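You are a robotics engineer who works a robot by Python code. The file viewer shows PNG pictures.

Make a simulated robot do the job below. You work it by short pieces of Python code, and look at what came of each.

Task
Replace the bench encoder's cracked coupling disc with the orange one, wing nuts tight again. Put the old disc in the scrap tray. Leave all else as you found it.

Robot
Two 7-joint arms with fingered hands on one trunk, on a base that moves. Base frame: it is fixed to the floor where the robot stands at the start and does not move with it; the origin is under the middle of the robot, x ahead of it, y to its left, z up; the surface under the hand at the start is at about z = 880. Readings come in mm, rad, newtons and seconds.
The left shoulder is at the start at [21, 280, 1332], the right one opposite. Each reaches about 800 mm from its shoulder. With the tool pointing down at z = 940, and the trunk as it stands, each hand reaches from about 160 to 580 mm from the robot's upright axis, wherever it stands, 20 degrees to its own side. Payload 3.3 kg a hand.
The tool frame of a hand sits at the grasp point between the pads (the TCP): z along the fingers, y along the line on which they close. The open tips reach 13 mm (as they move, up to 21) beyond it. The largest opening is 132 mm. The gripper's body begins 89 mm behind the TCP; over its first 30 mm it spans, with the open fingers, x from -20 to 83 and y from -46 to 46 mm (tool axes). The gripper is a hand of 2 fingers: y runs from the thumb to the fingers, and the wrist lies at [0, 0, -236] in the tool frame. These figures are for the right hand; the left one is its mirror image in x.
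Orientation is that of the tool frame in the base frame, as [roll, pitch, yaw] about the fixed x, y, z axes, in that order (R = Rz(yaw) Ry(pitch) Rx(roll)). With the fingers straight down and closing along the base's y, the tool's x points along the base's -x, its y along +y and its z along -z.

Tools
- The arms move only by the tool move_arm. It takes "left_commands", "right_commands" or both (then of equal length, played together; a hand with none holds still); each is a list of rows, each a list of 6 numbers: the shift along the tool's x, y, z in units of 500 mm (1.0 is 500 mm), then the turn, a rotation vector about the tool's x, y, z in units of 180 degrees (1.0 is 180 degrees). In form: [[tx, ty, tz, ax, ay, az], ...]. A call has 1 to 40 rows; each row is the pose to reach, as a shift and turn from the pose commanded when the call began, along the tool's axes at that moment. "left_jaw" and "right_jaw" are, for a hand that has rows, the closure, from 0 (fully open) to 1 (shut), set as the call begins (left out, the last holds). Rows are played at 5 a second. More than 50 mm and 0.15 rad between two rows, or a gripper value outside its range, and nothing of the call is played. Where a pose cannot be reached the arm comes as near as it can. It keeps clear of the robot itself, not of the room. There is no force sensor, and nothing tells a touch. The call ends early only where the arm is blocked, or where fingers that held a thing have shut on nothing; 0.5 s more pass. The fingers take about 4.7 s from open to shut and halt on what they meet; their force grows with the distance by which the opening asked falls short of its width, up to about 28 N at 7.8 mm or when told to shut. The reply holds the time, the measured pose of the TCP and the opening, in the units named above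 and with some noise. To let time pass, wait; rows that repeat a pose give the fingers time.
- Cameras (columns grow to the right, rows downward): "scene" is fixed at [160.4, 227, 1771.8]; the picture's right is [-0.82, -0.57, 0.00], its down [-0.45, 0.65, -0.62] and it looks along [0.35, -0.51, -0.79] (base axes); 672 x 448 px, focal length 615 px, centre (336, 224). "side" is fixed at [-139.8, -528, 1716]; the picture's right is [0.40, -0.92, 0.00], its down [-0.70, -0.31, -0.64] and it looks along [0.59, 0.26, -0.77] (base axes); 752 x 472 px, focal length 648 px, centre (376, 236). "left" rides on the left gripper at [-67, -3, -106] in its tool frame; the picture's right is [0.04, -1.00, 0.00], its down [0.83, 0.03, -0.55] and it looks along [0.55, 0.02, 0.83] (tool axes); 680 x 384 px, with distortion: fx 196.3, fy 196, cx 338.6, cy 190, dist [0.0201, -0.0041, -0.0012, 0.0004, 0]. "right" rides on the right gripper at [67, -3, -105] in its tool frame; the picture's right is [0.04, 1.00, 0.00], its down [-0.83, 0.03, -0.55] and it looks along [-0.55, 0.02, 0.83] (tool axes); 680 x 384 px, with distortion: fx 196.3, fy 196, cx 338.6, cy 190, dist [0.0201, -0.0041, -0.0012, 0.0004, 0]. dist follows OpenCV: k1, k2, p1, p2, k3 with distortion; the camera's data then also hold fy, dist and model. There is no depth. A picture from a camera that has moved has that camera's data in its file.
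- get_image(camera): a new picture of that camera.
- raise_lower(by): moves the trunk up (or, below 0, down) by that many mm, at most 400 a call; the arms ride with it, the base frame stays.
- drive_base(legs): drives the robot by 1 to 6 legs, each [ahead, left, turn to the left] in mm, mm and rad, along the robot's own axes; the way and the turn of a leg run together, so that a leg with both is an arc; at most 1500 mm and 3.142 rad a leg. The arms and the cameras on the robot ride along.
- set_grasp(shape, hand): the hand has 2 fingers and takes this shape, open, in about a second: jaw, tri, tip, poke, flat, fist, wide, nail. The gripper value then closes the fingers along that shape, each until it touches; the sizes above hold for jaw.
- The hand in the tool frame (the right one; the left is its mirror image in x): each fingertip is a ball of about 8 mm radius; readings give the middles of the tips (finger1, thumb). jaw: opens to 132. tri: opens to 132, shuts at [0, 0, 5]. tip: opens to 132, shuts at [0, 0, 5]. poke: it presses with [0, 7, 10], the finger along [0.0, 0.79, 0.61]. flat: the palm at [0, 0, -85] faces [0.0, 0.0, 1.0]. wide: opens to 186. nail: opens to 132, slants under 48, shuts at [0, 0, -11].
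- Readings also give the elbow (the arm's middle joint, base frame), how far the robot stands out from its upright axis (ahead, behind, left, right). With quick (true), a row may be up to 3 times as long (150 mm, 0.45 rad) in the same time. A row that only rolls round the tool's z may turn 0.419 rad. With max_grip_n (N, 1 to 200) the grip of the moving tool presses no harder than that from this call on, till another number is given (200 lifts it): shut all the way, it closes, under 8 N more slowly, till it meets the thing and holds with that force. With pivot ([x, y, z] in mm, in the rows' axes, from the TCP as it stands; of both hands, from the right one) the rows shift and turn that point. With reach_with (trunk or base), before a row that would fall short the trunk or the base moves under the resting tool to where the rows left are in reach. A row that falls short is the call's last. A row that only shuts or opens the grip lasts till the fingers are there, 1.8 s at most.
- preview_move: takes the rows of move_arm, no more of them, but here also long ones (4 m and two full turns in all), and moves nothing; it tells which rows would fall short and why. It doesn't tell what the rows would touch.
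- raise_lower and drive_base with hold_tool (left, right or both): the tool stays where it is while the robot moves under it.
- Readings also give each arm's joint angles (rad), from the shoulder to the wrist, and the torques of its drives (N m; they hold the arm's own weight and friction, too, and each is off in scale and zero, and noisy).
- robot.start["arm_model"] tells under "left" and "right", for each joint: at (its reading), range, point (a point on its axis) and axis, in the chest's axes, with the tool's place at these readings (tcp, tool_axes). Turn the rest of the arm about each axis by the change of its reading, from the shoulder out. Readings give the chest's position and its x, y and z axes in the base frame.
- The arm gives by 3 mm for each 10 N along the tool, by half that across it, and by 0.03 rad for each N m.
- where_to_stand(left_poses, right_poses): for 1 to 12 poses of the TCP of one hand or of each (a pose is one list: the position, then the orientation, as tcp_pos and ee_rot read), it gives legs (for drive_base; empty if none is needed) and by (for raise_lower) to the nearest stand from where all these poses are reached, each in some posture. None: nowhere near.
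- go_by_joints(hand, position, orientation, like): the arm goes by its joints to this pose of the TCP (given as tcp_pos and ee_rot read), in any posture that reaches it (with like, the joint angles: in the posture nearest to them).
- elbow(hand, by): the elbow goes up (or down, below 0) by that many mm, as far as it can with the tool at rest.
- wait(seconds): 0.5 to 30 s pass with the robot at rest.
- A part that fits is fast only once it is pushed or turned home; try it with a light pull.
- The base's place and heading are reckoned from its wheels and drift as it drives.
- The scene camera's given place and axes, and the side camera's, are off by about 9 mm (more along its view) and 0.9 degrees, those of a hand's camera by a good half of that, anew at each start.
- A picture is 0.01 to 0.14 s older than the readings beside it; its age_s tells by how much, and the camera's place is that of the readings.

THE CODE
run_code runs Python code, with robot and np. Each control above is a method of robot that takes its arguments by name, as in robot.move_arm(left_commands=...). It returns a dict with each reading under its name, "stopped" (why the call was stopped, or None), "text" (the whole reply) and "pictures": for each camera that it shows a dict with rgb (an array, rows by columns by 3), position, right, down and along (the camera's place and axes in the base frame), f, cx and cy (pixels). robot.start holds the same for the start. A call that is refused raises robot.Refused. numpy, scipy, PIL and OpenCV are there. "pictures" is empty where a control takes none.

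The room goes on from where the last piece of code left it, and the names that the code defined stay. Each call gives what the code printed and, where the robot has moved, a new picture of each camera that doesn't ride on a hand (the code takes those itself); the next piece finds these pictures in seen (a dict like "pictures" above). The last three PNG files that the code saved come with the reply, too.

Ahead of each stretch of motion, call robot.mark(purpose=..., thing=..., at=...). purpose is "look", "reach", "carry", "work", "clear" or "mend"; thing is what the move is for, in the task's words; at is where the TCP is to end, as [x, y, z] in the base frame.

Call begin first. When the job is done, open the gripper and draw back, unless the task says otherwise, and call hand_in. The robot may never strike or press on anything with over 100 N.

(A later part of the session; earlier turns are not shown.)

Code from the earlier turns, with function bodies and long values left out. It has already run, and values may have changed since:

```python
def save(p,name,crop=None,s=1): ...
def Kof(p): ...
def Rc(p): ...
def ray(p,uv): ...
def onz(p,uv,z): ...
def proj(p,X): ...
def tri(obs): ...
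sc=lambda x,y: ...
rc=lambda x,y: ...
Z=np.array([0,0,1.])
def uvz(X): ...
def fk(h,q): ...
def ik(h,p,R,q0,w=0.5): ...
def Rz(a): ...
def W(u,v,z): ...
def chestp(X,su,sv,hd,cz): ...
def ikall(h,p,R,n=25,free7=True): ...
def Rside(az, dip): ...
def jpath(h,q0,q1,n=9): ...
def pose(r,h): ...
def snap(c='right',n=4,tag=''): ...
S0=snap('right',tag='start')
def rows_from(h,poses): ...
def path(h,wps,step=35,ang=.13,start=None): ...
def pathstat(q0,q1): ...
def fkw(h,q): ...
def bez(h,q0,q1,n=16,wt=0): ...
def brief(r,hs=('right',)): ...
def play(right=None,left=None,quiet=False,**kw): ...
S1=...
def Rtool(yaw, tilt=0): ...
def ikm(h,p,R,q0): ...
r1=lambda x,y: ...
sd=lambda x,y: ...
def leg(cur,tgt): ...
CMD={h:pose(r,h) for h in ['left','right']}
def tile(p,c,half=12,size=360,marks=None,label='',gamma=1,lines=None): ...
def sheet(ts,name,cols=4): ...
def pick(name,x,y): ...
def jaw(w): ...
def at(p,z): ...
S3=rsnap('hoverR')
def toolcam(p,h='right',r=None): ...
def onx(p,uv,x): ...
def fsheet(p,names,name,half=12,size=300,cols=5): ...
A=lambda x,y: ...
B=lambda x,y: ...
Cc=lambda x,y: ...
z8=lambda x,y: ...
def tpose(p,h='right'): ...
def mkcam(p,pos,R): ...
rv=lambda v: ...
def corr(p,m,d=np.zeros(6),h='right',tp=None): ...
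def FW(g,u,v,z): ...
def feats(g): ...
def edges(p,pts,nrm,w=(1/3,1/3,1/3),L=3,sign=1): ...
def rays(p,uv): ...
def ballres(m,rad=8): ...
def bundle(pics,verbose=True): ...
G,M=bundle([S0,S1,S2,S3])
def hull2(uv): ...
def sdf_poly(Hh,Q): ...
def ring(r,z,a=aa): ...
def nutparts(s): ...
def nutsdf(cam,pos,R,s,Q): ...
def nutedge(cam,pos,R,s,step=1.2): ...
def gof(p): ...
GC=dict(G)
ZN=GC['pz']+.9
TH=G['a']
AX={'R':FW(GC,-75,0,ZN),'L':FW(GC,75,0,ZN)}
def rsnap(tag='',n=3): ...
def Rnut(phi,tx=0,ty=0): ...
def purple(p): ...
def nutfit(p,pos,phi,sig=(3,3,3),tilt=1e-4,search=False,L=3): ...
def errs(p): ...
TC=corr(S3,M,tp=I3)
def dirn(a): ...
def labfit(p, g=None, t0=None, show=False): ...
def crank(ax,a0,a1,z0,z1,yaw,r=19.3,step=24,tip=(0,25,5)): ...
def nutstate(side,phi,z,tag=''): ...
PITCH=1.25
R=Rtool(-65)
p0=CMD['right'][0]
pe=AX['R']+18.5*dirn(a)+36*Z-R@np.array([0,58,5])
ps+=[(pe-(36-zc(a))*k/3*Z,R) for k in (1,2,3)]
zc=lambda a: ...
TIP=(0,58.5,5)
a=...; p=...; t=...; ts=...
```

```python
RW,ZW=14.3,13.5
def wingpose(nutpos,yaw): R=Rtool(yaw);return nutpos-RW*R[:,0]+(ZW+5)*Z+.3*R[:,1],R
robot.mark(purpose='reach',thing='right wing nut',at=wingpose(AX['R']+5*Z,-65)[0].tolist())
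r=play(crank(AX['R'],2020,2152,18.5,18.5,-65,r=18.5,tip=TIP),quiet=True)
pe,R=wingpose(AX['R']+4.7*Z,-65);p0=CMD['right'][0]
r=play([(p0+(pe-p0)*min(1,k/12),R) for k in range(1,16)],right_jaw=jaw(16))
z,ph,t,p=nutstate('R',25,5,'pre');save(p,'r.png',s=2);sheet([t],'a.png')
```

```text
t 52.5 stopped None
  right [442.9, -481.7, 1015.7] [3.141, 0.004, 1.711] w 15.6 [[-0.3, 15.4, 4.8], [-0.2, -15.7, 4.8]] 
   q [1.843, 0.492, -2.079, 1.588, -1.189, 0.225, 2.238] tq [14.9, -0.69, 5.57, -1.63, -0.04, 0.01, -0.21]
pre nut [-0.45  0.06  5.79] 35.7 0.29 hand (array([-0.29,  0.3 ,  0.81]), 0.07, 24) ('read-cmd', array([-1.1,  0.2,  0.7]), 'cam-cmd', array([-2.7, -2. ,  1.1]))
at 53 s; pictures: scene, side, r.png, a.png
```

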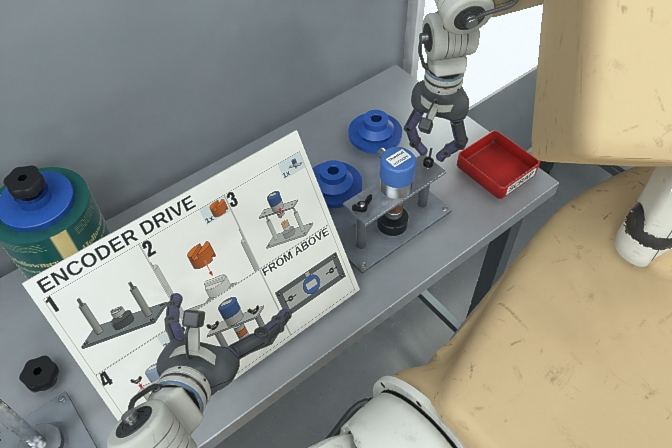

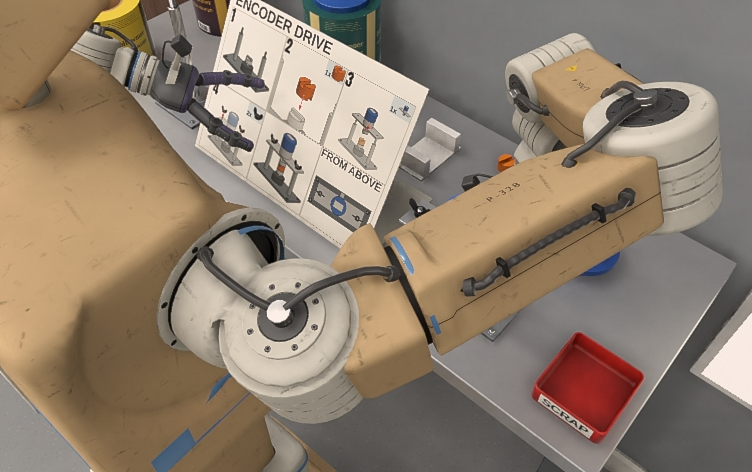

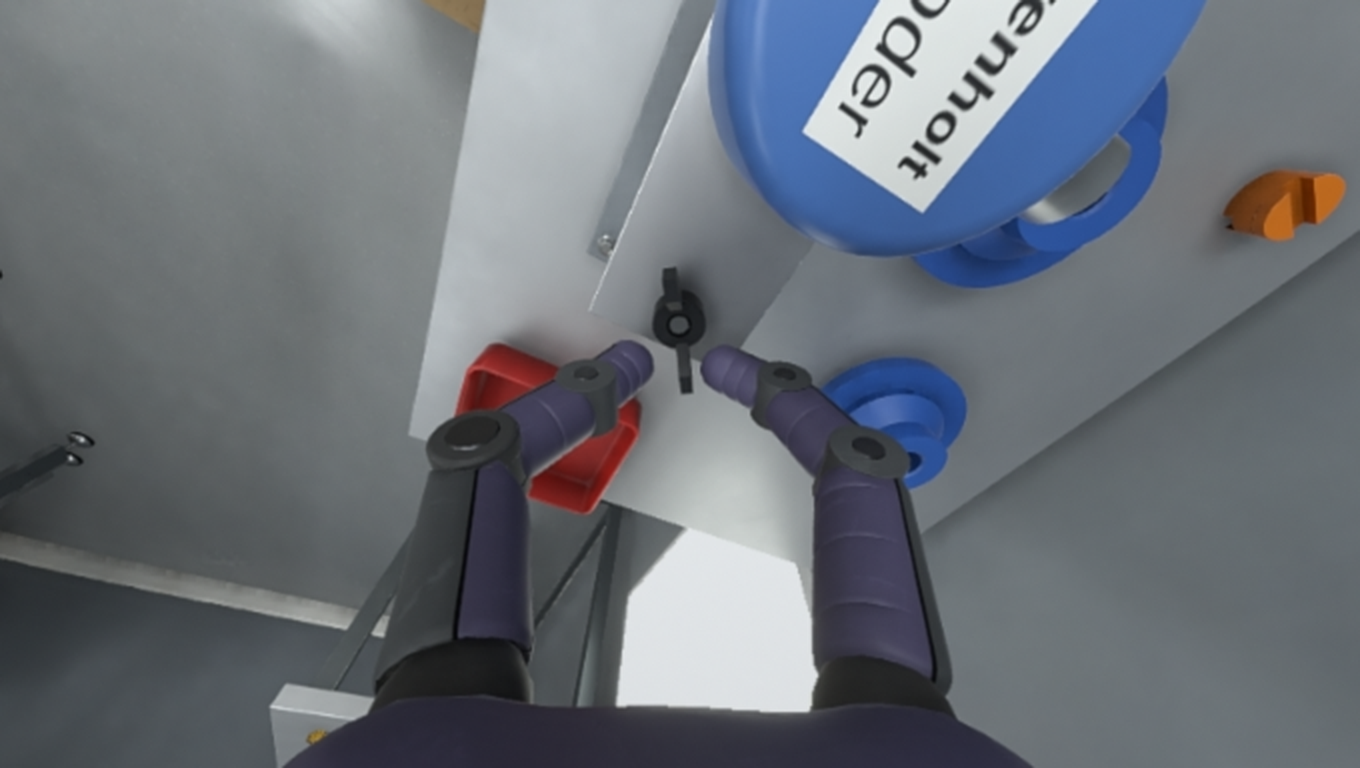

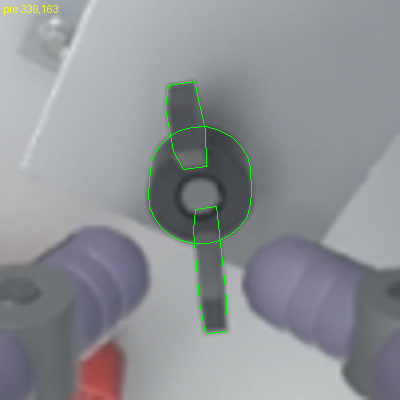

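```python
def inhand(tag,off=None,ty=0):
    p=rsnap(tag);t,R=CMD['right'];yaw=np.degrees(np.arctan2(-R[1,0],-R[0,0])-TH)
    pos=t+R@np.array(off if off is not None else [RW,-.3,ZW+5])
    x,tl,e=nutfit(p,pos,yaw+90,sig=(3,3,3),tilt=.3,L=4);o=R.T@(x[:3]-t);ax=R.T@Rnut(*x[3:])[:,2]
    print(tag,'nut in tool',o.round(2),'yaw',round(x[3]-yaw-90,1),'axis',ax.round(3),e,errs(p));return o,ax,tl,p
pe,R=wingpose(AX['R']+4.9*Z,-55)
r=play([wingpose(AX['R']+4.9*Z,-60)]+[(pe,R)]*5,right_jaw=1,max_grip_n=12)
o,ax,t1,p=inhand('pinch')
robot.mark(purpose='carry',thing='right wing nut',at=(pe+30*Z).tolist())
r=play([(pe+2.5*Z,R),(pe+5*Z,R)])
o,ax,t2,p=inhand('up5',o);print(labfit(p));sheet([t1,t2],'a.png')
```

```text
t 53.9 stopped None
  right [445.9, -481.5, 1016.5] [-3.137, 0.004, 1.885] w 0.1 [[0.5, 6.9, 5.3], [0.6, -8.1, 4.7]] 
   q [1.852, 0.473, -2.098, 1.569, -1.175, 0.243, 2.061] tq [15.35, -1.06, 6.37, -1.81, 0.51, 0.01, -0.22]
pinch nut in tool [14.35 -0.52 17.57] yaw 0.5 axis [-0.009 -0.004 -1.   ] 0.24 ('read-cmd', array([-0.5, -0.2,  1.3]), 'cam-cmd', array([-1.1, -0.6,  2.1]))
t 54.8 stopped None
  right [447.3, -481.4, 1019.9] [-3.139, 0.002, 1.885] w 0.1 [[0.5, 6.9, 5.3], [0.6, -8.1, 4.7]] 
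   q [1.878, 0.464, -2.129, 1.576, -1.15, 0.265, 2.073] tq [15.61, -1.52, 5.7, -2.14, 0.08, 0.02, -0.25]
up5 nut in tool [13.58 -1.17 18.46] yaw 2.3 axis [ 0.043  0.036 -0.998] 0.24 ('read-cmd', array([ 0.9, -0.1, -0.3]), 'cam-cmd', array([-0.3, -1. ,  1. ]))
(array([1.39, 0.76, 0.37]), 0.11, 31)
at 55 s; pictures: scene, side, a.png
```

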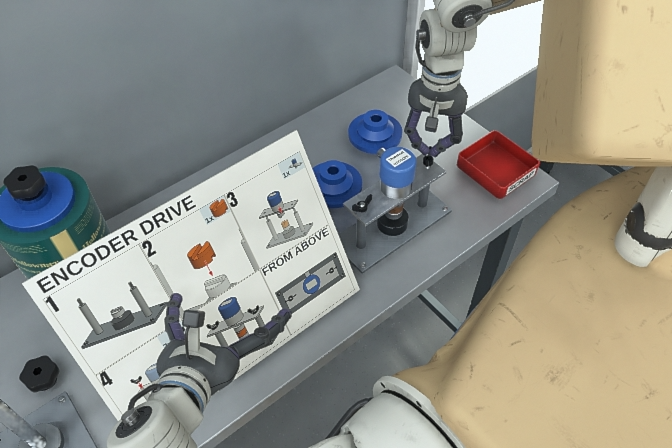

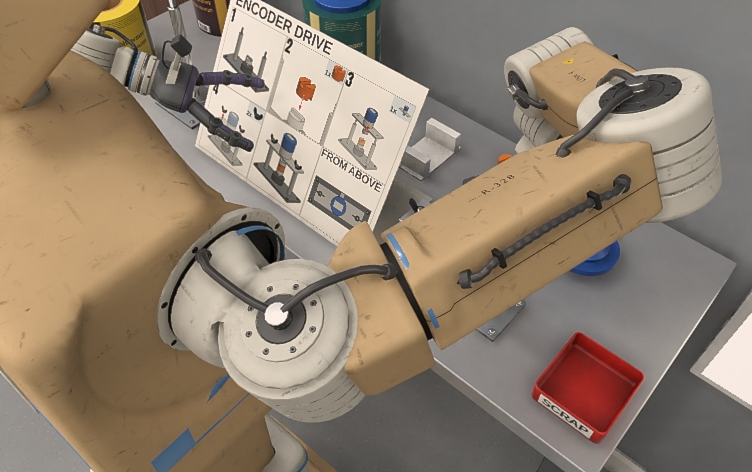

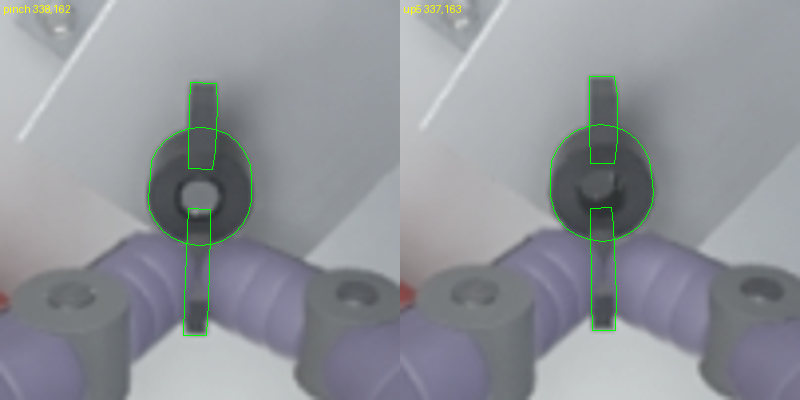

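```python
def FC(u,v,z): return FW(GC,u,v,z)
def nutpose(pos,yaw,o): R=Rtool(yaw);return pos-R@o,R
ps=path('right',[(pe+11*Z,None,3),(pe+24*Z,None,8),(*nutpose(FC(-150,-35,ZN+20),-15,o),18),(*nutpose(FC(-155,-40,905),0,o),25),(*nutpose(FC(-155,-40,890),0,o),8)])
robot.mark(purpose='carry',thing='right wing nut',at=nutpose(FC(-155,-40,881),0,o)[0].tolist())
r=play(ps)
o,ax,t2,p=inhand('low',o);S6=p;sheet([t2],'a.png');save(p,'r.png',s=2)
# table height from its corners
print(tri([(corr(S3,M,S3['d']),(270.2,242.6)),(corr(S0,M,S0['d']),(137.3,50.3))]),tri([(corr(S3,M,S3['d']),(501.5,252.6)),(corr(S1,M,S1['d']),(93.5,227.5))]))
```

```text
t 58.6 stopped None
  right [393.6, -537.1, 907.6] [-3.139, -0.002, 2.838] w 0.1 [[0.5, 6.9, 5.3], [-0.4, -7.3, 3.8]] 
   q [1.623, 0.663, -2.176, 1.593, -0.997, 0.026, 0.953] tq [13.71, -0.8, 5.14, -0.89, -0.03, -0.03, -0.21]
low nut in tool [12.23 -0.43 18.12] yaw -0.0 axis [ 0.165 -0.011 -0.986] 0.27 ('read-cmd', array([-0.6, -1.2, -0.9]), 'cam-cmd', array([-1. , -0.5,  0.6]))
(array([ 250.845, -666.365,  884.216]), [0.1, 0.1]) (array([ 696.64 , -803.114,  884.761]), [0.7, 0.7])
at 59 s; pictures: scene, side, a.png, r.png
```

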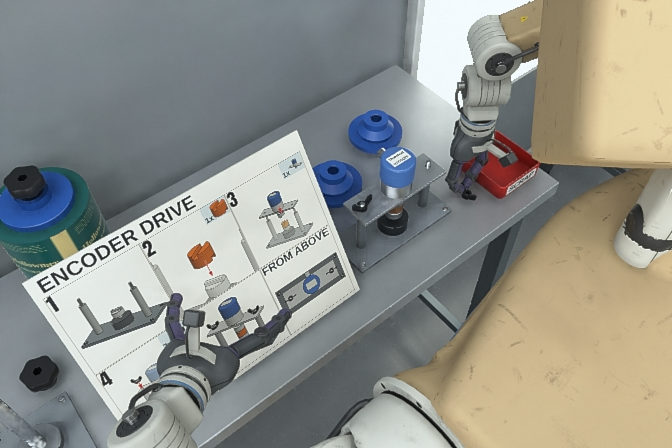

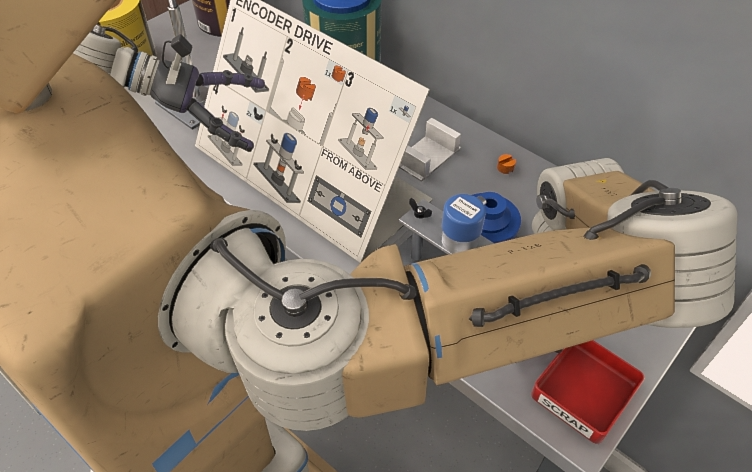

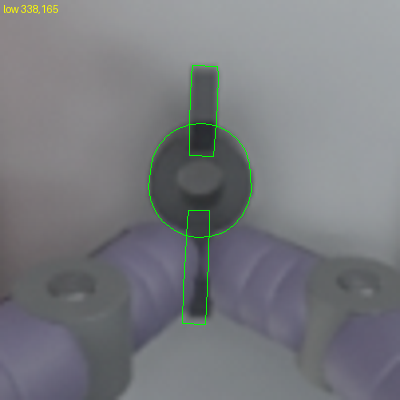

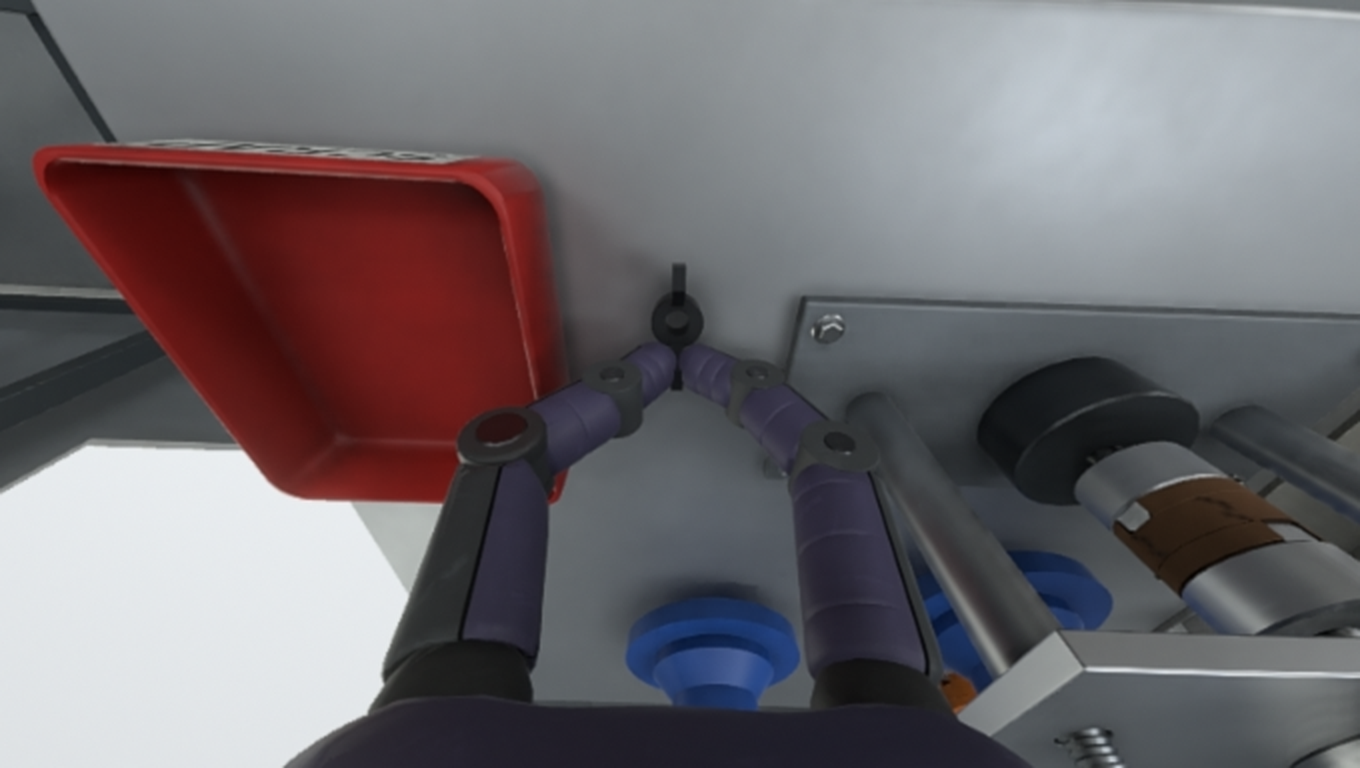

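```python
def fuv(X,g=None):
    g=g or GC;d=Rz(-g['a'])@(np.array(X)-[g['x'],g['y'],0]);return np.array([d[1],d[0],d[2]])
print(proj(S6['c'],feats(GC)['scFR']),proj(S6['c'],feats(GC)['pFR']))
save(S6,'b.png',(380,130,680,384),5)
ZT=883.5
pe,R=nutpose(FC(-155,-40,ZT+.3),0,o)
r=play(path('right',[(pe,R,3)]))
o2,ax,t1,p=inhand('down',o)
robot.mark(purpose='clear',thing='right wing nut',at=(pe+25*Z).tolist())
r=play([(pe,R)]*3,right_jaw=jaw(20))
o2,ax,t2,p=inhand('released',o2);sheet([t1,t2],'a.png');NUT={'R':pe+R@o2};print(fuv(NUT['R']))
```

```text
[[412.095 164.299]] [[538.06  334.846]]
t 59.5 stopped None
  right [392.2, -535.6, 903.1] [-3.139, -0.002, 2.838] w 0.1 [[0.5, 6.9, 5.3], [-0.4, -7.3, 3.8]] 
   q [1.609, 0.661, -2.176, 1.587, -0.986, 0.017, 0.949] tq [13.17, -0.7, 4.67, -0.66, -0.1, 0.07, -0.21]
down nut in tool [12.98 -0.59 18.47] yaw 1.1 axis [ 0.103  0.02  -0.995] 0.2 ('read-cmd', array([-0.5,  0.6,  1.2]), 'cam-cmd', array([ 0.3, -0.1,  2. ]))
t 61.1 stopped None
  right [392.0, -535.6, 902.9] [-3.139, -0.002, 2.838] w 19.2 [[0.3, 17.8, 4.9], [-0.6, -17.6, 4.8]] 
   q [1.609, 0.661, -2.176, 1.587, -0.986, 0.017, 0.949] tq [14.03, -0.51, 5.09, -0.49, -0.1, 0.02, -0.19]
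released nut in tool [13.36 -0.57 20.03] yaw 0.8 axis [-0.002  0.    -1.   ] 0.19 ('read-cmd', array([-0.7,  0.6,  1. ]), 'cam-cmd', array([ 0.2, -0.1,  1.7]))
[-155.142  -41.128  881.886]
at 61 s; pictures: scene, side, b.png, a.png
```

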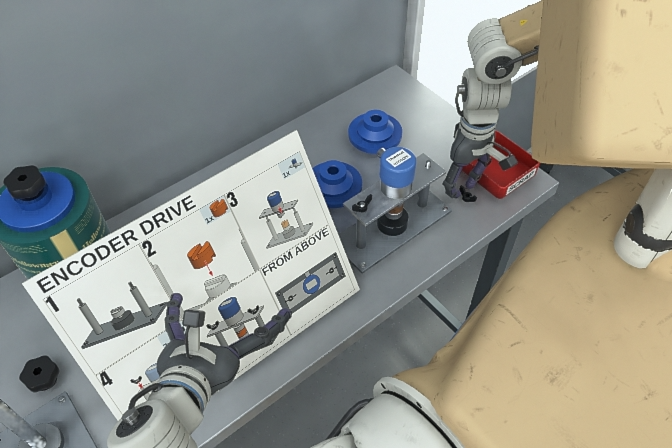

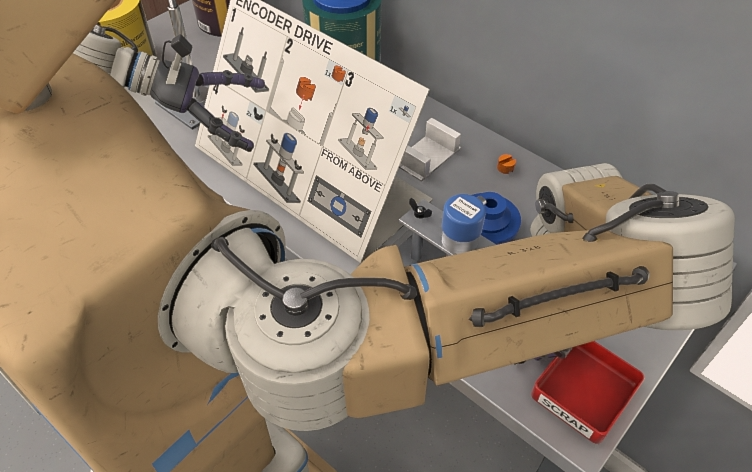

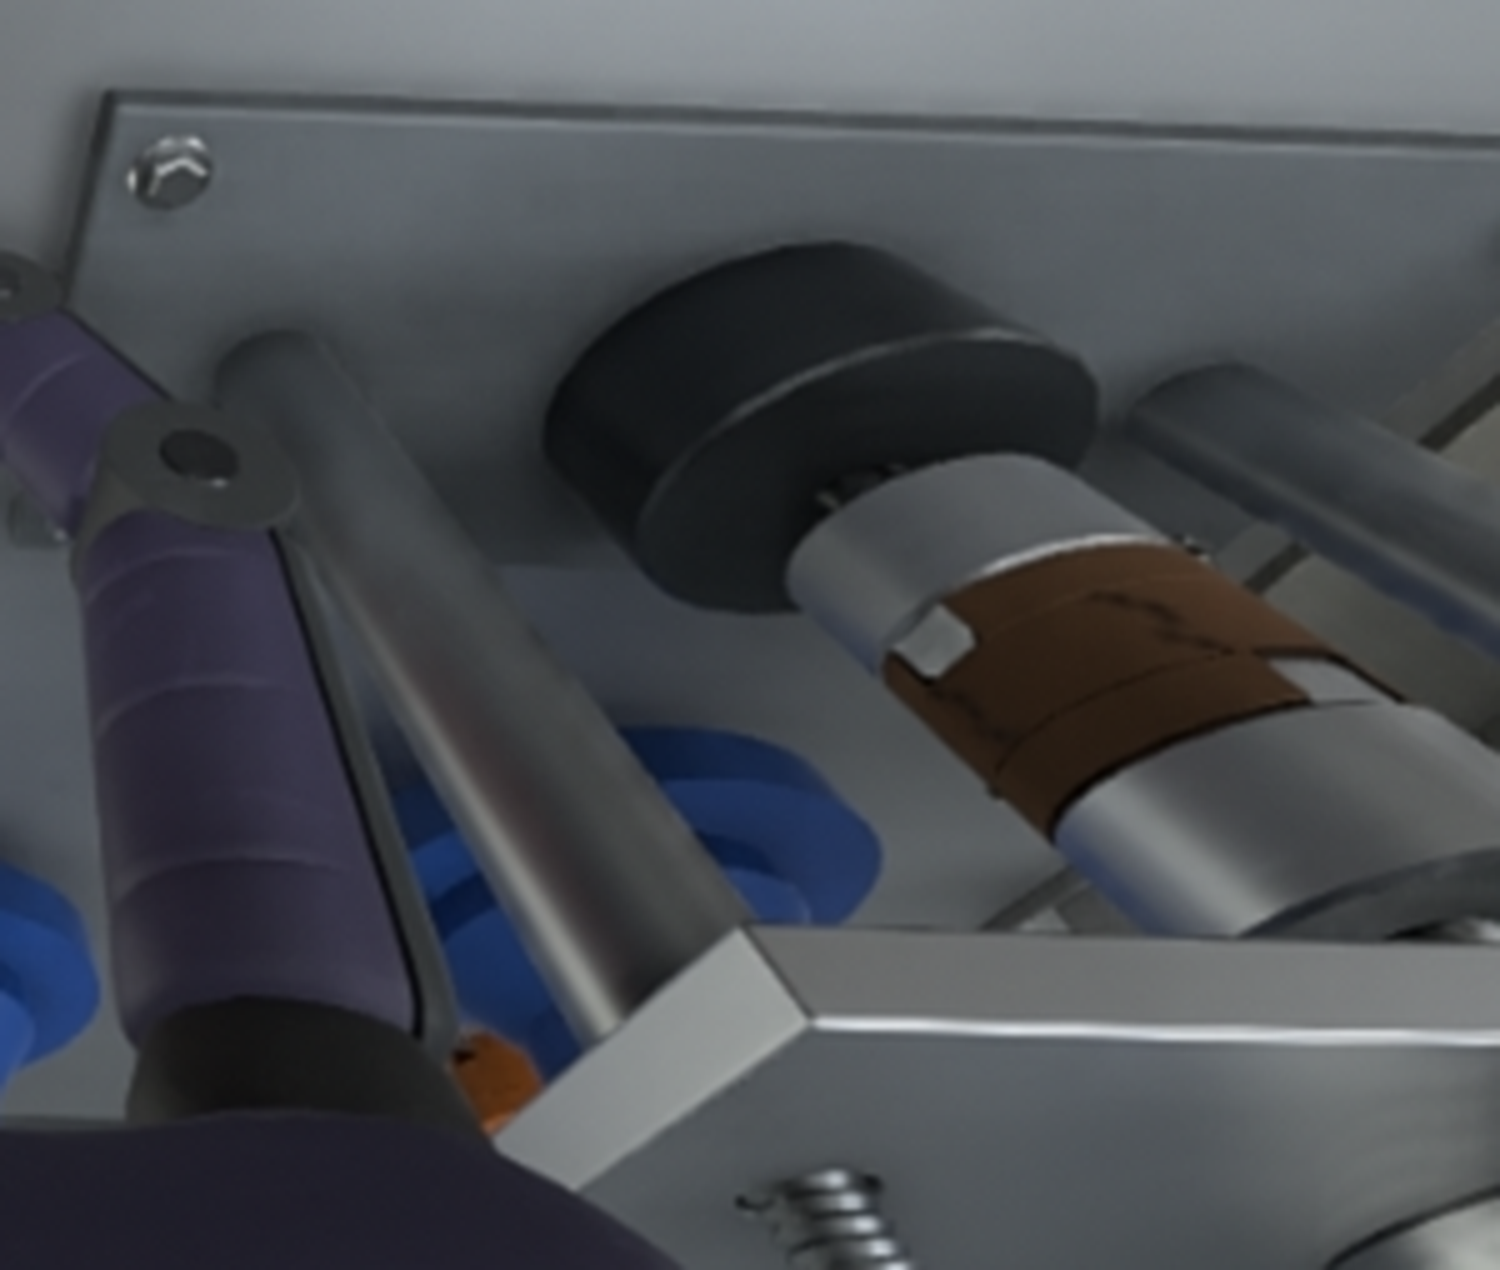

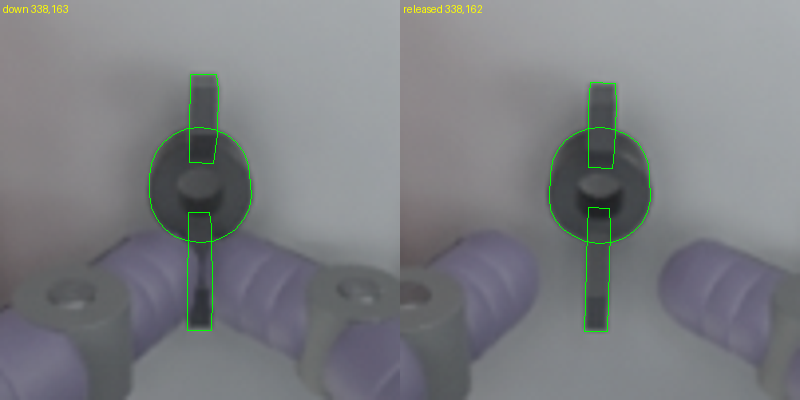

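```python
REF_SIDE=rsnap('refside',6)
def smooth(ps,h='right',it=2):
    X=np.array([CMD[h][0]]+[p for p,_ in ps])
    for _ in range(it): X[1:-1]=.25*X[:-2]+.5*X[1:-1]+.25*X[2:]
    return [(x,R) for x,(_,R) in zip(X[1:],ps)]
AX['L']=FC(75,0,ZN)
pg,Rg=wingpose(AX['L'],-90)
ps=smooth(path('right',[(pe+30*Z,None,12),(FC(-150,-35,1030),None,35),(FC(-100,-25,1088),Rtool(-15),35),(at(pg,1090),Rtool(-88),28),(pg+22*Z,Rg,15)],ang=.14))
print(len(ps),robot.preview_move(right_commands=rows_from('right',ps))['text'])
robot.mark(purpose='reach',thing='left wing nut',at=pg.tolist())
r=play(ps)
z,ph,t,p=nutstate('L',0,0,'hoverL');S7=p;save(p,'r.png',s=2);sheet([t],'a.png')
```

```text
23 every row is in reach
right fingertips at the last pose, as now bent (base frame): [[499.0, -344.0, 1028.0], [464.0, -333.0, 1028.0]]
t 66.1 stopped None
  right [483.6, -338.7, 1034.8] [-3.136, 0.004, 1.276] w 19.2 [[0.3, 17.8, 4.9], [-0.6, -17.6, 4.8]] 
   q [1.834, 0.072, -1.993, 1.379, -1.223, 0.33, 2.901] tq [15.65, 0.83, 5.23, -1.56, 0.0, -0.04, -0.18]
hoverL nut [ 0.34  0.25 -0.06] -0.3 0.23 hand (array([1.54, 1.69, 2.29]), 0.15, 48) ('read-cmd', array([ 1.5, -0.3,  2.3]), 'cam-cmd', array([-1.3, -1. ,  2.9]))
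at 66 s; pictures: scene, side, r.png, a.png
```

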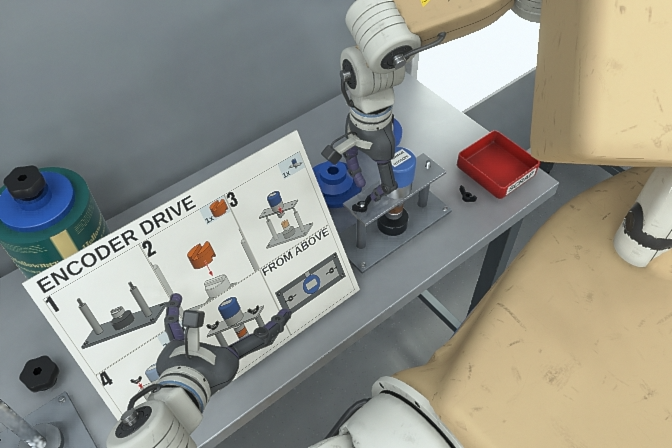

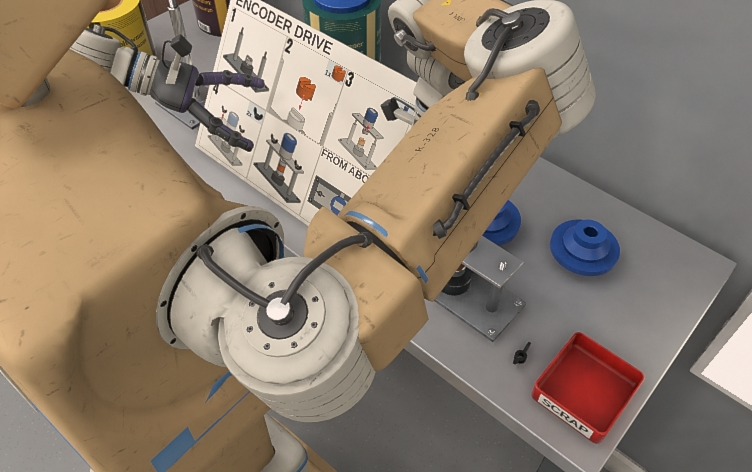

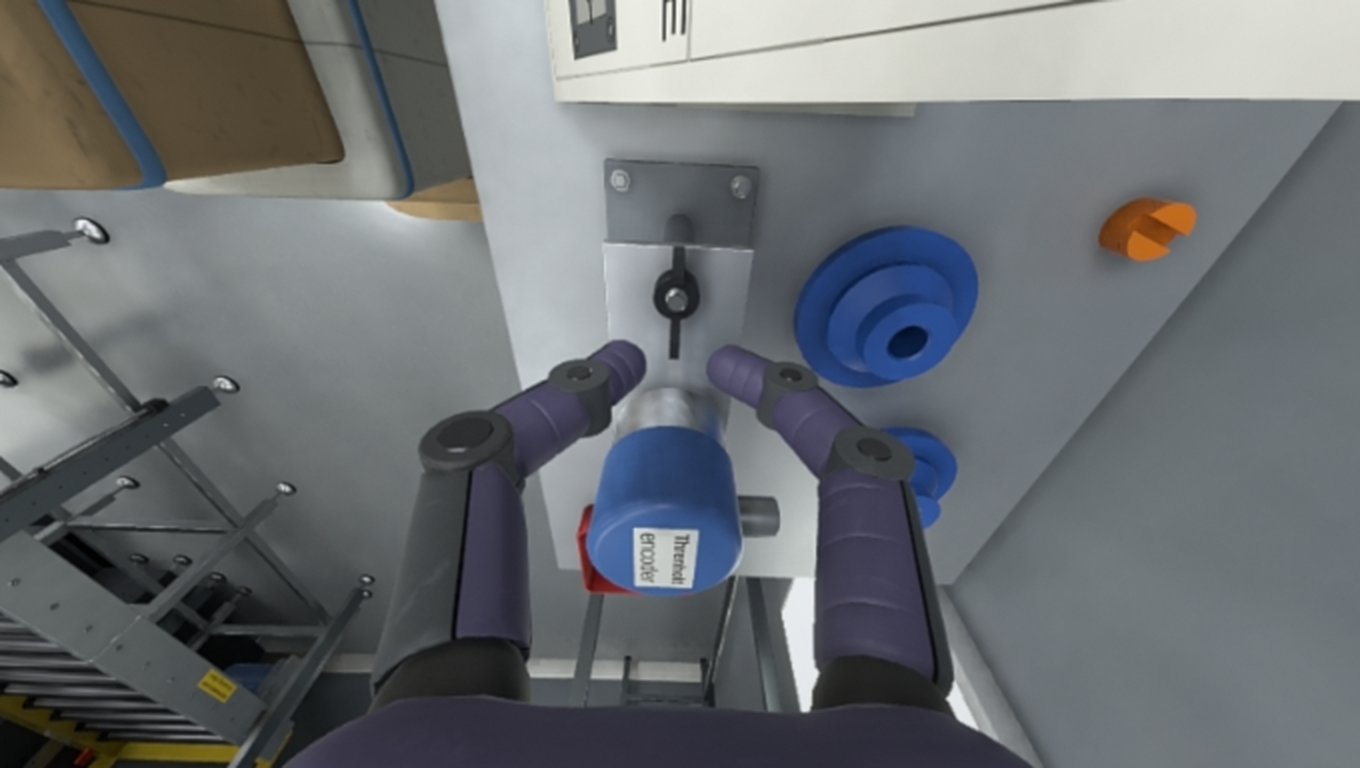

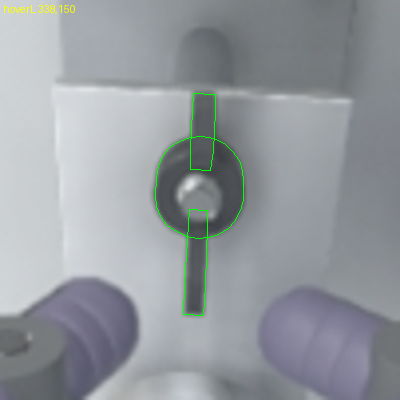

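```python
AX['L']=FC(75,0,ZN)+np.array([-.8,-1,-1.4])
pg,Rg=wingpose(AX['L'],-90)
r=play(path('right',[(pg,Rg,8)]))
o,ax,t0,p=inhand('at')
robot.mark(purpose='work',thing='left wing nut',at=pg.tolist())
r=play([(pg,Rg)]*4,right_jaw=1,max_grip_n=200)
o,ax,t1,p=inhand('pinch');ts=[t0,t1]
for ys in [(-85,-80),(-72,-64,-56)]:
    r=play([wingpose(AX['L'],y) for y in ys])
    z,ph,t,p=nutstate('L',ys[-1]+90,0,f'y{ys[-1]}');ts.append(t)
sheet(ts,'a.png')
```

```text
t 67.1 stopped None
  right [481.1, -338.4, 1009.4] [-3.136, 0.004, 1.276] w 19.2 [[0.3, 17.8, 4.9], [-0.6, -17.6, 4.8]] 
   q [1.778, 0.075, -2.007, 1.379, -1.196, 0.278, 2.901] tq [15.5, 0.65, 5.61, -1.28, -0.01, -0.03, -0.18]
at nut in tool [15.45  1.02 17.11] yaw -0.6 axis [-0.035  0.008 -0.999] 0.21 ('read-cmd', array([-0.2,  1. ,  0.3]), 'cam-cmd', array([-1.7, -2.3,  2. ]))
t 68.9 stopped None
  right [480.8, -338.2, 1008.9] [-3.136, 0.002, 1.276] w 0.3 [[0.0, 8.0, 4.4], [0.5, -6.3, 4.5]] 
   q [1.778, 0.075, -2.007, 1.379, -1.194, 0.276, 2.902] tq [16.87, 0.48, 5.81, -2.35, 0.03, -0.32, -0.22]
pinch nut in tool [15.37  1.42 16.2 ] yaw -0.4 axis [-0.019  0.002 -1.   ] 0.21 ('read-cmd', array([-0.5,  1.2, -0.2]), 'cam-cmd', array([-2. , -2.1,  1.4]))
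t 69.8 stopped None
  right [483.5, -339.4, 1008.7] [-3.138, 0.001, 1.448] w 0.3 [[0.0, 8.0, 4.4], [0.5, -6.3, 4.5]] 
   q [1.789, 0.061, -2.037, 1.358, -1.171, 0.302, 2.728] tq [16.87, 0.57, 5.78, -2.9, 0.87, -0.72, -0.24]
y-80 nut [0.36 0.18 0.28] 10.8 0.23 hand (array([0.05, 0.89, 0.3 ]), 0.13, 48) ('read-cmd', array([-0.3,  0.5, -0.4]), 'cam-cmd', array([-1. , -2.8,  0.6]))
t 70.7 stopped None
  right [490.5, -339.6, 1010.3] [-3.138, -0.004, 1.87] w 0.3 [[0.0, 8.0, 4.4], [0.5, -6.3, 4.5]] 
   q [1.817, 0.035, -2.107, 1.335, -1.105, 0.356, 2.318] tq [18.43, 0.7, 6.21, -3.59, 0.81, -0.83, -0.21]
Traceback (most recent call last):
  File "code41", line 11, in <module>
    z,ph,t,p=nutstate('L',ys[-1]+90,0,f'y{ys[-1]}');ts.append(t)
             ~~~~~~~~^^^^^^^^^^^^^^^^^^^^^^^^^^^^^^
  File "code31", line 23, in nutstate
    x,t,e=nutfit(p,c0+z*Z,phi,search=True,sig=(.15,.15,5));print(tag,'nut',(x[:3]-c0).round(2),round(x[3],1),e,'hand',lf,errs(p));return x[2]-ZN,x[3],t,p
          ~~~~~~^^^^^^^^^^^^^^^^^^^^^^^^^^^^^^^^^^^^^^^^^^
  File "code28", line 21, in nutfit
    pts,nr=nutedge(c,x[:3],Rnut(*x[3:]),NS);e,st=edges(c,pts,nr,L=L if it<2 else 1.5)
                                                 ~~~~~^^^^^^^^^^^^^^^^^^^^^^^^^^^^^^^
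  File "code26", line 5, in edges
    Q=pts[:,None,:]+s[None,:,None]*nrm[:,None,:]
      ~~~^^^^^^^^^^
IndexError: too many indices for array: array is 1-dimensional, but 2 were indexed
at 71 s; pictures: scene, side
```

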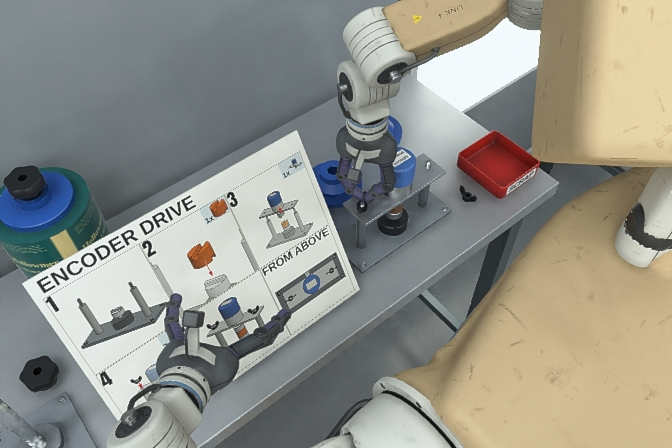

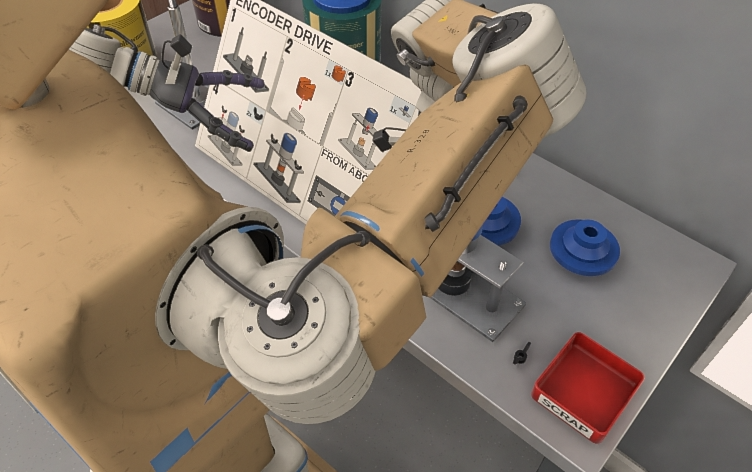

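```python
def nutstate(side,phi,z,tag=''):
    p=rsnap(tag);c0=FW(GC,-75 if side=='R' else 75,0,ZN);c=p['c']
    try: lf=labfit(p);ok=np.abs(lf[0]).max()<6 and lf[1]<.5 and lf[2]>12
    except Exception: lf=None;ok=False
    if not ok: p['c']=c;c0=AX[side]
    x,t,e=nutfit(p,c0+z*Z,phi,search=True,sig=(.15,.15,5) if ok else (1,1,5));print(tag,'nut',(x[:3]-c0).round(2),round(x[3],1),e,'hand',ok,lf,errs(p));return x[2]-c0[2],x[3],t,p
o,ax,t1,p=inhand('loose')
YL=-72;zc=lambda a:13+PITCH*min(a+30,1400)/360
pe,R=crank(AX['L'],289,290,zc(290),zc(290),YL,r=18.5,tip=TIP)[-1];p0=CMD['right'][0]
ps=[(p0+(pe-p0)*s,Rtool(-56+(YL+56)*s)) for s in np.clip((np.arange(1,19)-2)/16,0,1)]
r=play(ps+crank(AX['L'],290,570,zc(290),zc(570),YL,r=18.5,tip=TIP),right_jaw=jaw(100));a=570
z,ph,t,p=nutstate('L',a+38,2,f'a{a}');sheet([t1,t],'a.png');save(p,'r.png',s=2)
```

```text
loose nut in tool [15.73  0.44 15.11] yaw 2.1 axis [-0.006  0.007 -1.   ] 0.16 ('read-cmd', array([ 0.8, -0.4,  1.2]), 'cam-cmd', array([-0.1, -1.3,  1.5]))
t 78.6 stopped None
  right [431.9, -344.9, 1011.6] [3.141, 0.005, 1.591] w 97.3 [[-0.6, 54.9, 5.6], [0.5, -58.6, 5.8]] 
   q [1.827, 0.19, -2.005, 1.705, -1.161, 0.192, 2.777] tq [14.68, -0.34, 6.28, -1.65, 0.33, -0.48, -0.22]
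a570 nut [-0.03  0.89  1.3 ] 607.5 0.22 hand True (array([0.5 , 2.11, 2.17]), 0.15, 48) ('read-cmd', array([ 1. , -0.1,  0.9]), 'cam-cmd', array([0.1, 0. , 3.7]))
at 79 s; pictures: scene, side, a.png, r.png
```

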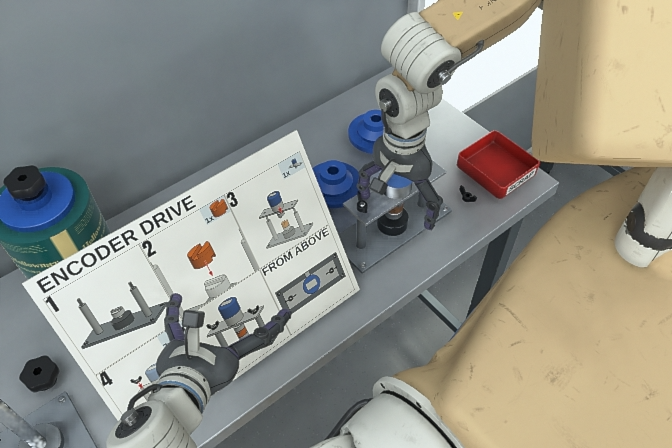

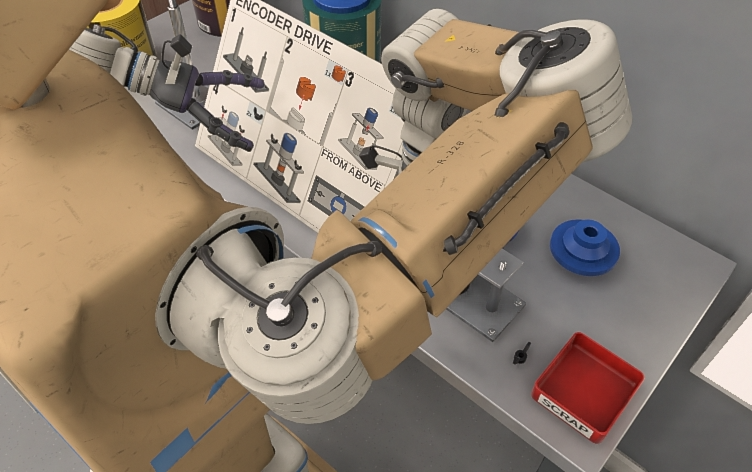

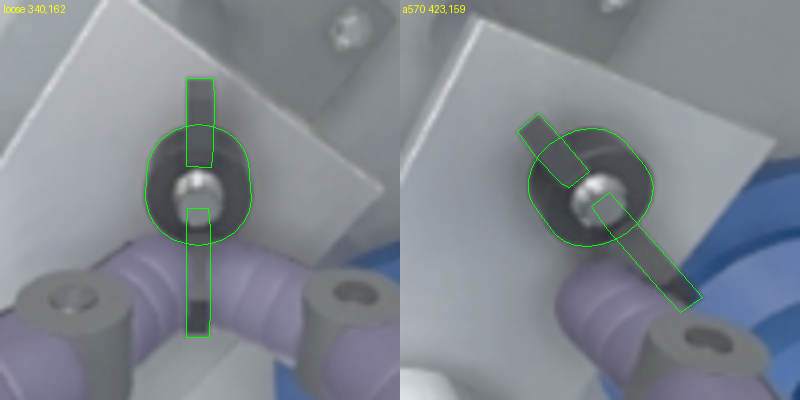

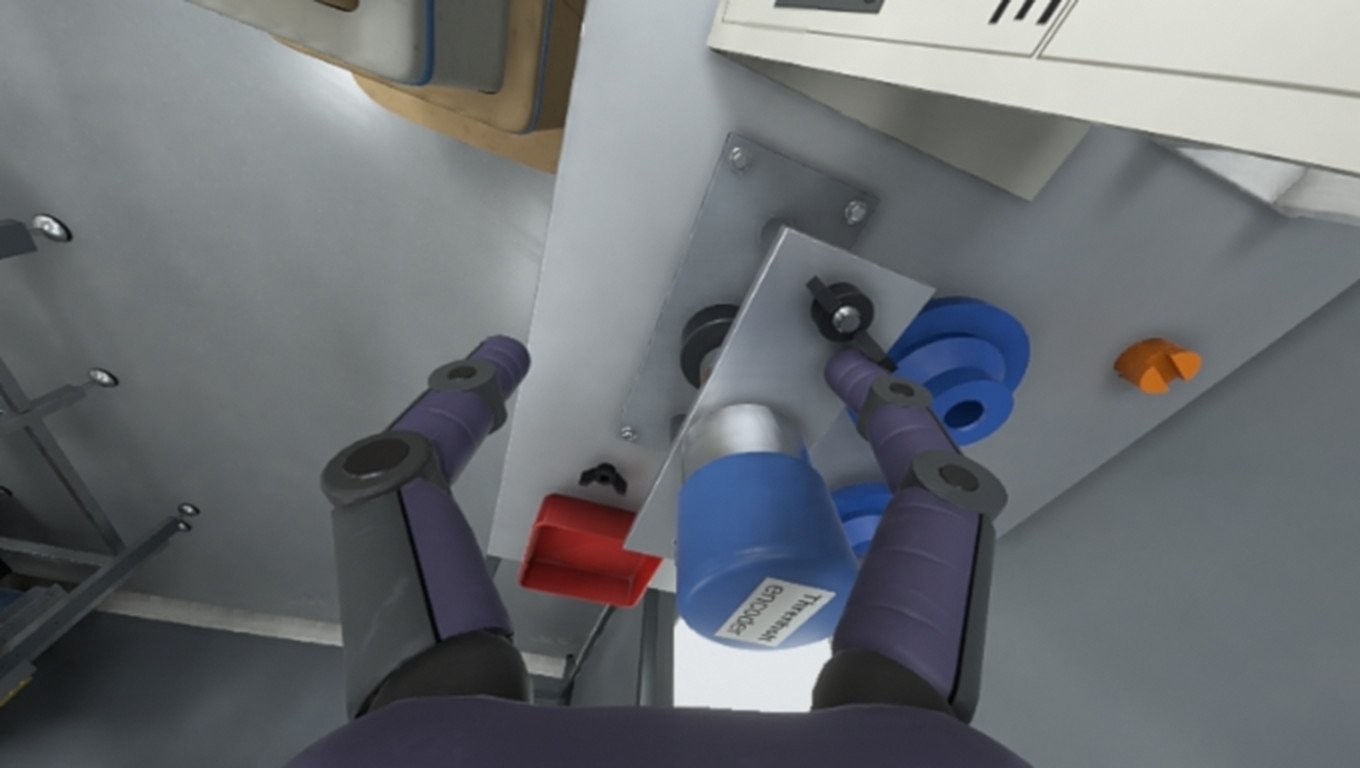

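```python
a=210;ts=[];zc=lambda a:12.6+PITCH*min(a+30,1400)/360
for a1 in (930,1290):
    r=play(crank(AX['L'],a,a1,zc(a),zc(a1),YL,r=19,tip=TIP));a=a1
    z,ph,t,p=nutstate('L',a+38,zc(a)-12.6,f'a{a}');ts+=[t,tile(p,proj(p['c'],AX['L']+15*Z)[0],30,400,gamma=.6)]
    if r['stopped'] or abs(ph-a-38)>15 or abs(z-zc(a)+12.3)>1: break
sheet(ts,'a.png')
```

```text
t 85.6 stopped None
  right [429.0, -345.0, 1013.0] [3.14, 0.005, 1.593] w 98.1 [[-0.8, 56.1, 6.1], [0.5, -58.6, 5.8]] 
   q [1.822, 0.202, -1.986, 1.721, -1.178, 0.182, 2.779] tq [15.24, 0.35, 5.92, -2.23, 0.26, -0.44, -0.18]
a930 nut [0.06 0.84 3.83] 959.6 0.39 hand True (array([-1.78,  1.16,  1.79]), 0.16, 48) ('read-cmd', array([-2. ,  0.3,  1.5]), 'cam-cmd', array([-2. , -2.2,  2.2]))
t 89.7 stopped None
  right [429.9, -343.7, 1012.9] [3.141, 0.005, 1.591] w 98.8 [[-0.8, 56.1, 6.1], [0.5, -58.6, 5.8]] 
   q [1.817, 0.201, -1.981, 1.71, -1.183, 0.182, 2.773] tq [14.77, 0.55, 6.05, -1.67, 0.39, -0.49, -0.22]
a1290 nut [0.11 0.75 4.82] 1322.7 0.43 hand True (array([-0.72,  1.35, -0.21]), 0.13, 48) ('read-cmd', array([-1.1,  1.6,  0.1]), 'cam-cmd', array([-1.2, -2. ,  1.3]))
at 90 s; pictures: scene, side, a.png
```

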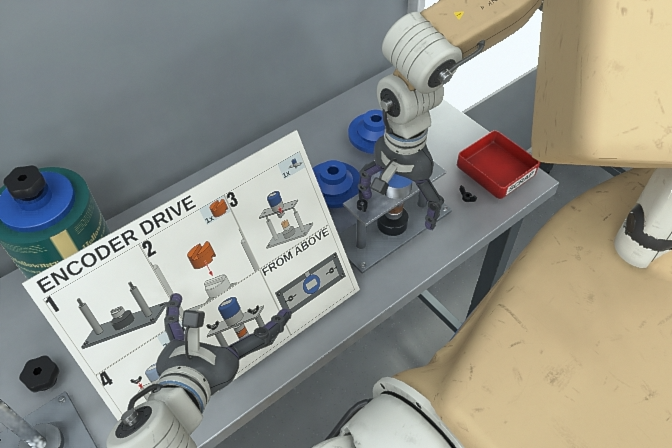

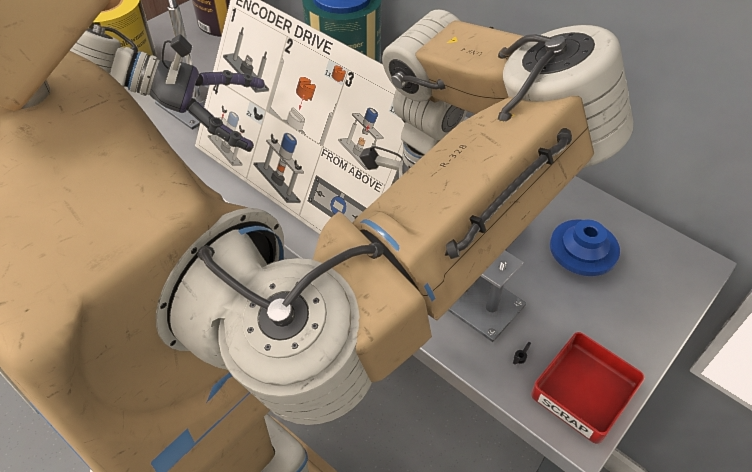

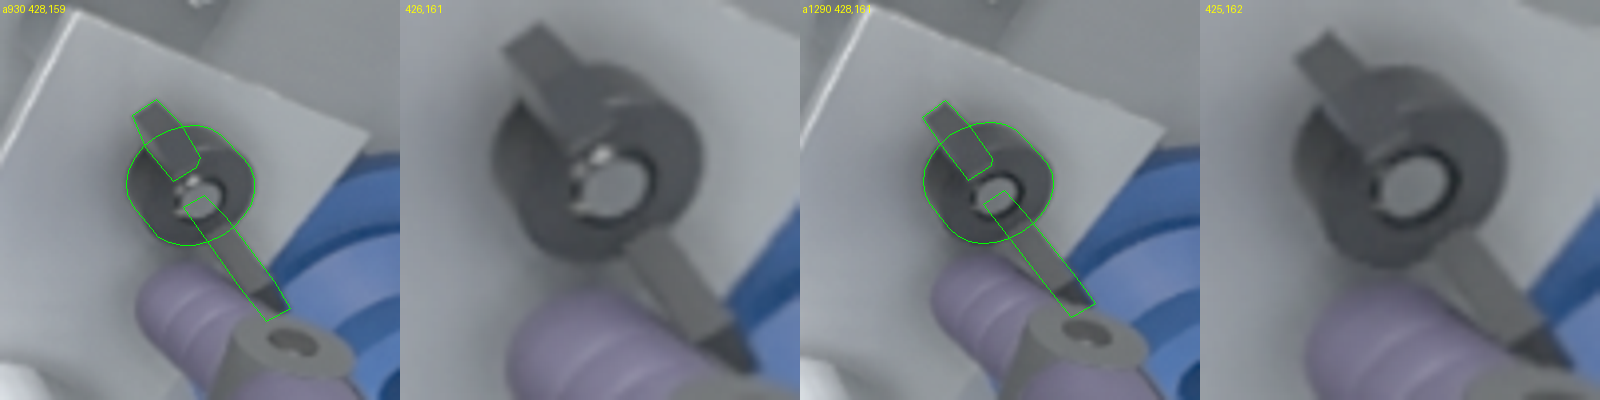

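```python
r=play(crank(AX['L'],1290,1768,zc(1290),zc(1768),YL,r=19,tip=TIP))
z,ph,t0,p=nutstate('L',12,5,'end')
robot.mark(purpose='reach',thing='left wing nut',at=wingpose(AX['L']+5*Z,ph-90)[0].tolist())
assert 0<ph<30
pe,R=wingpose(AX['L']+5.2*Z,ph-90);p0=CMD['right'][0]
r=play([(p0+(pe-p0)*min(1,k/12),Rtool(YL+(ph-90-YL)*min(1,k/12))) for k in range(1,16)],right_jaw=jaw(16))
z,ph,t,p=nutstate('L',ph,5,'pre');o,ax,t1,p=inhand('pre');sheet([t0,t,t1],'a.png')
```

```text
t 94.5 stopped None
  right [440.4, -314.7, 1012.0] [3.14, 0.007, 1.591] w 100.8 [[-0.3, 58.2, 4.9], [0.5, -58.6, 5.8]] 
   q [1.803, 0.096, -1.972, 1.621, -1.183, 0.204, 2.796] tq [13.9, 0.89, 5.62, -1.23, -0.05, 0.02, -0.25]
end nut [0.15 0.64 4.89] 4.9 0.19 hand True (array([ 0.2 ,  1.41, -0.45]), 0.12, 48) ('read-cmd', array([-0.6, -0.4, -1.1]), 'cam-cmd', array([-1.4, -0.3, -0.5]))
t 97.6 stopped None
  right [482.8, -339.9, 1014.5] [-3.137, 0.004, 1.364] w 15.7 [[0.0, 15.6, 5.5], [-0.4, -16.4, 4.1]] 
   q [1.78, 0.072, -1.993, 1.363, -1.215, 0.283, 2.801] tq [15.25, 0.67, 5.26, -1.61, -0.05, 0.0, -0.22]
pre nut [0.79 0.15 5.24] -0.3 0.34 hand True (array([0.63, 1.72, 0.85]), 0.16, 48) ('read-cmd', array([ 0.3, -0.2,  0.2]), 'cam-cmd', array([-1.3, -0.1,  2.1]))
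pre nut in tool [14.36  0.89 17.  ] yaw -5.5 axis [ 0.012 -0.003 -1.   ] 0.33 ('read-cmd', array([ 0.3, -0.2,  0.2]), 'cam-cmd', array([-1.3, -0.1,  2.1]))
at 98 s; pictures: scene, side, a.png
```

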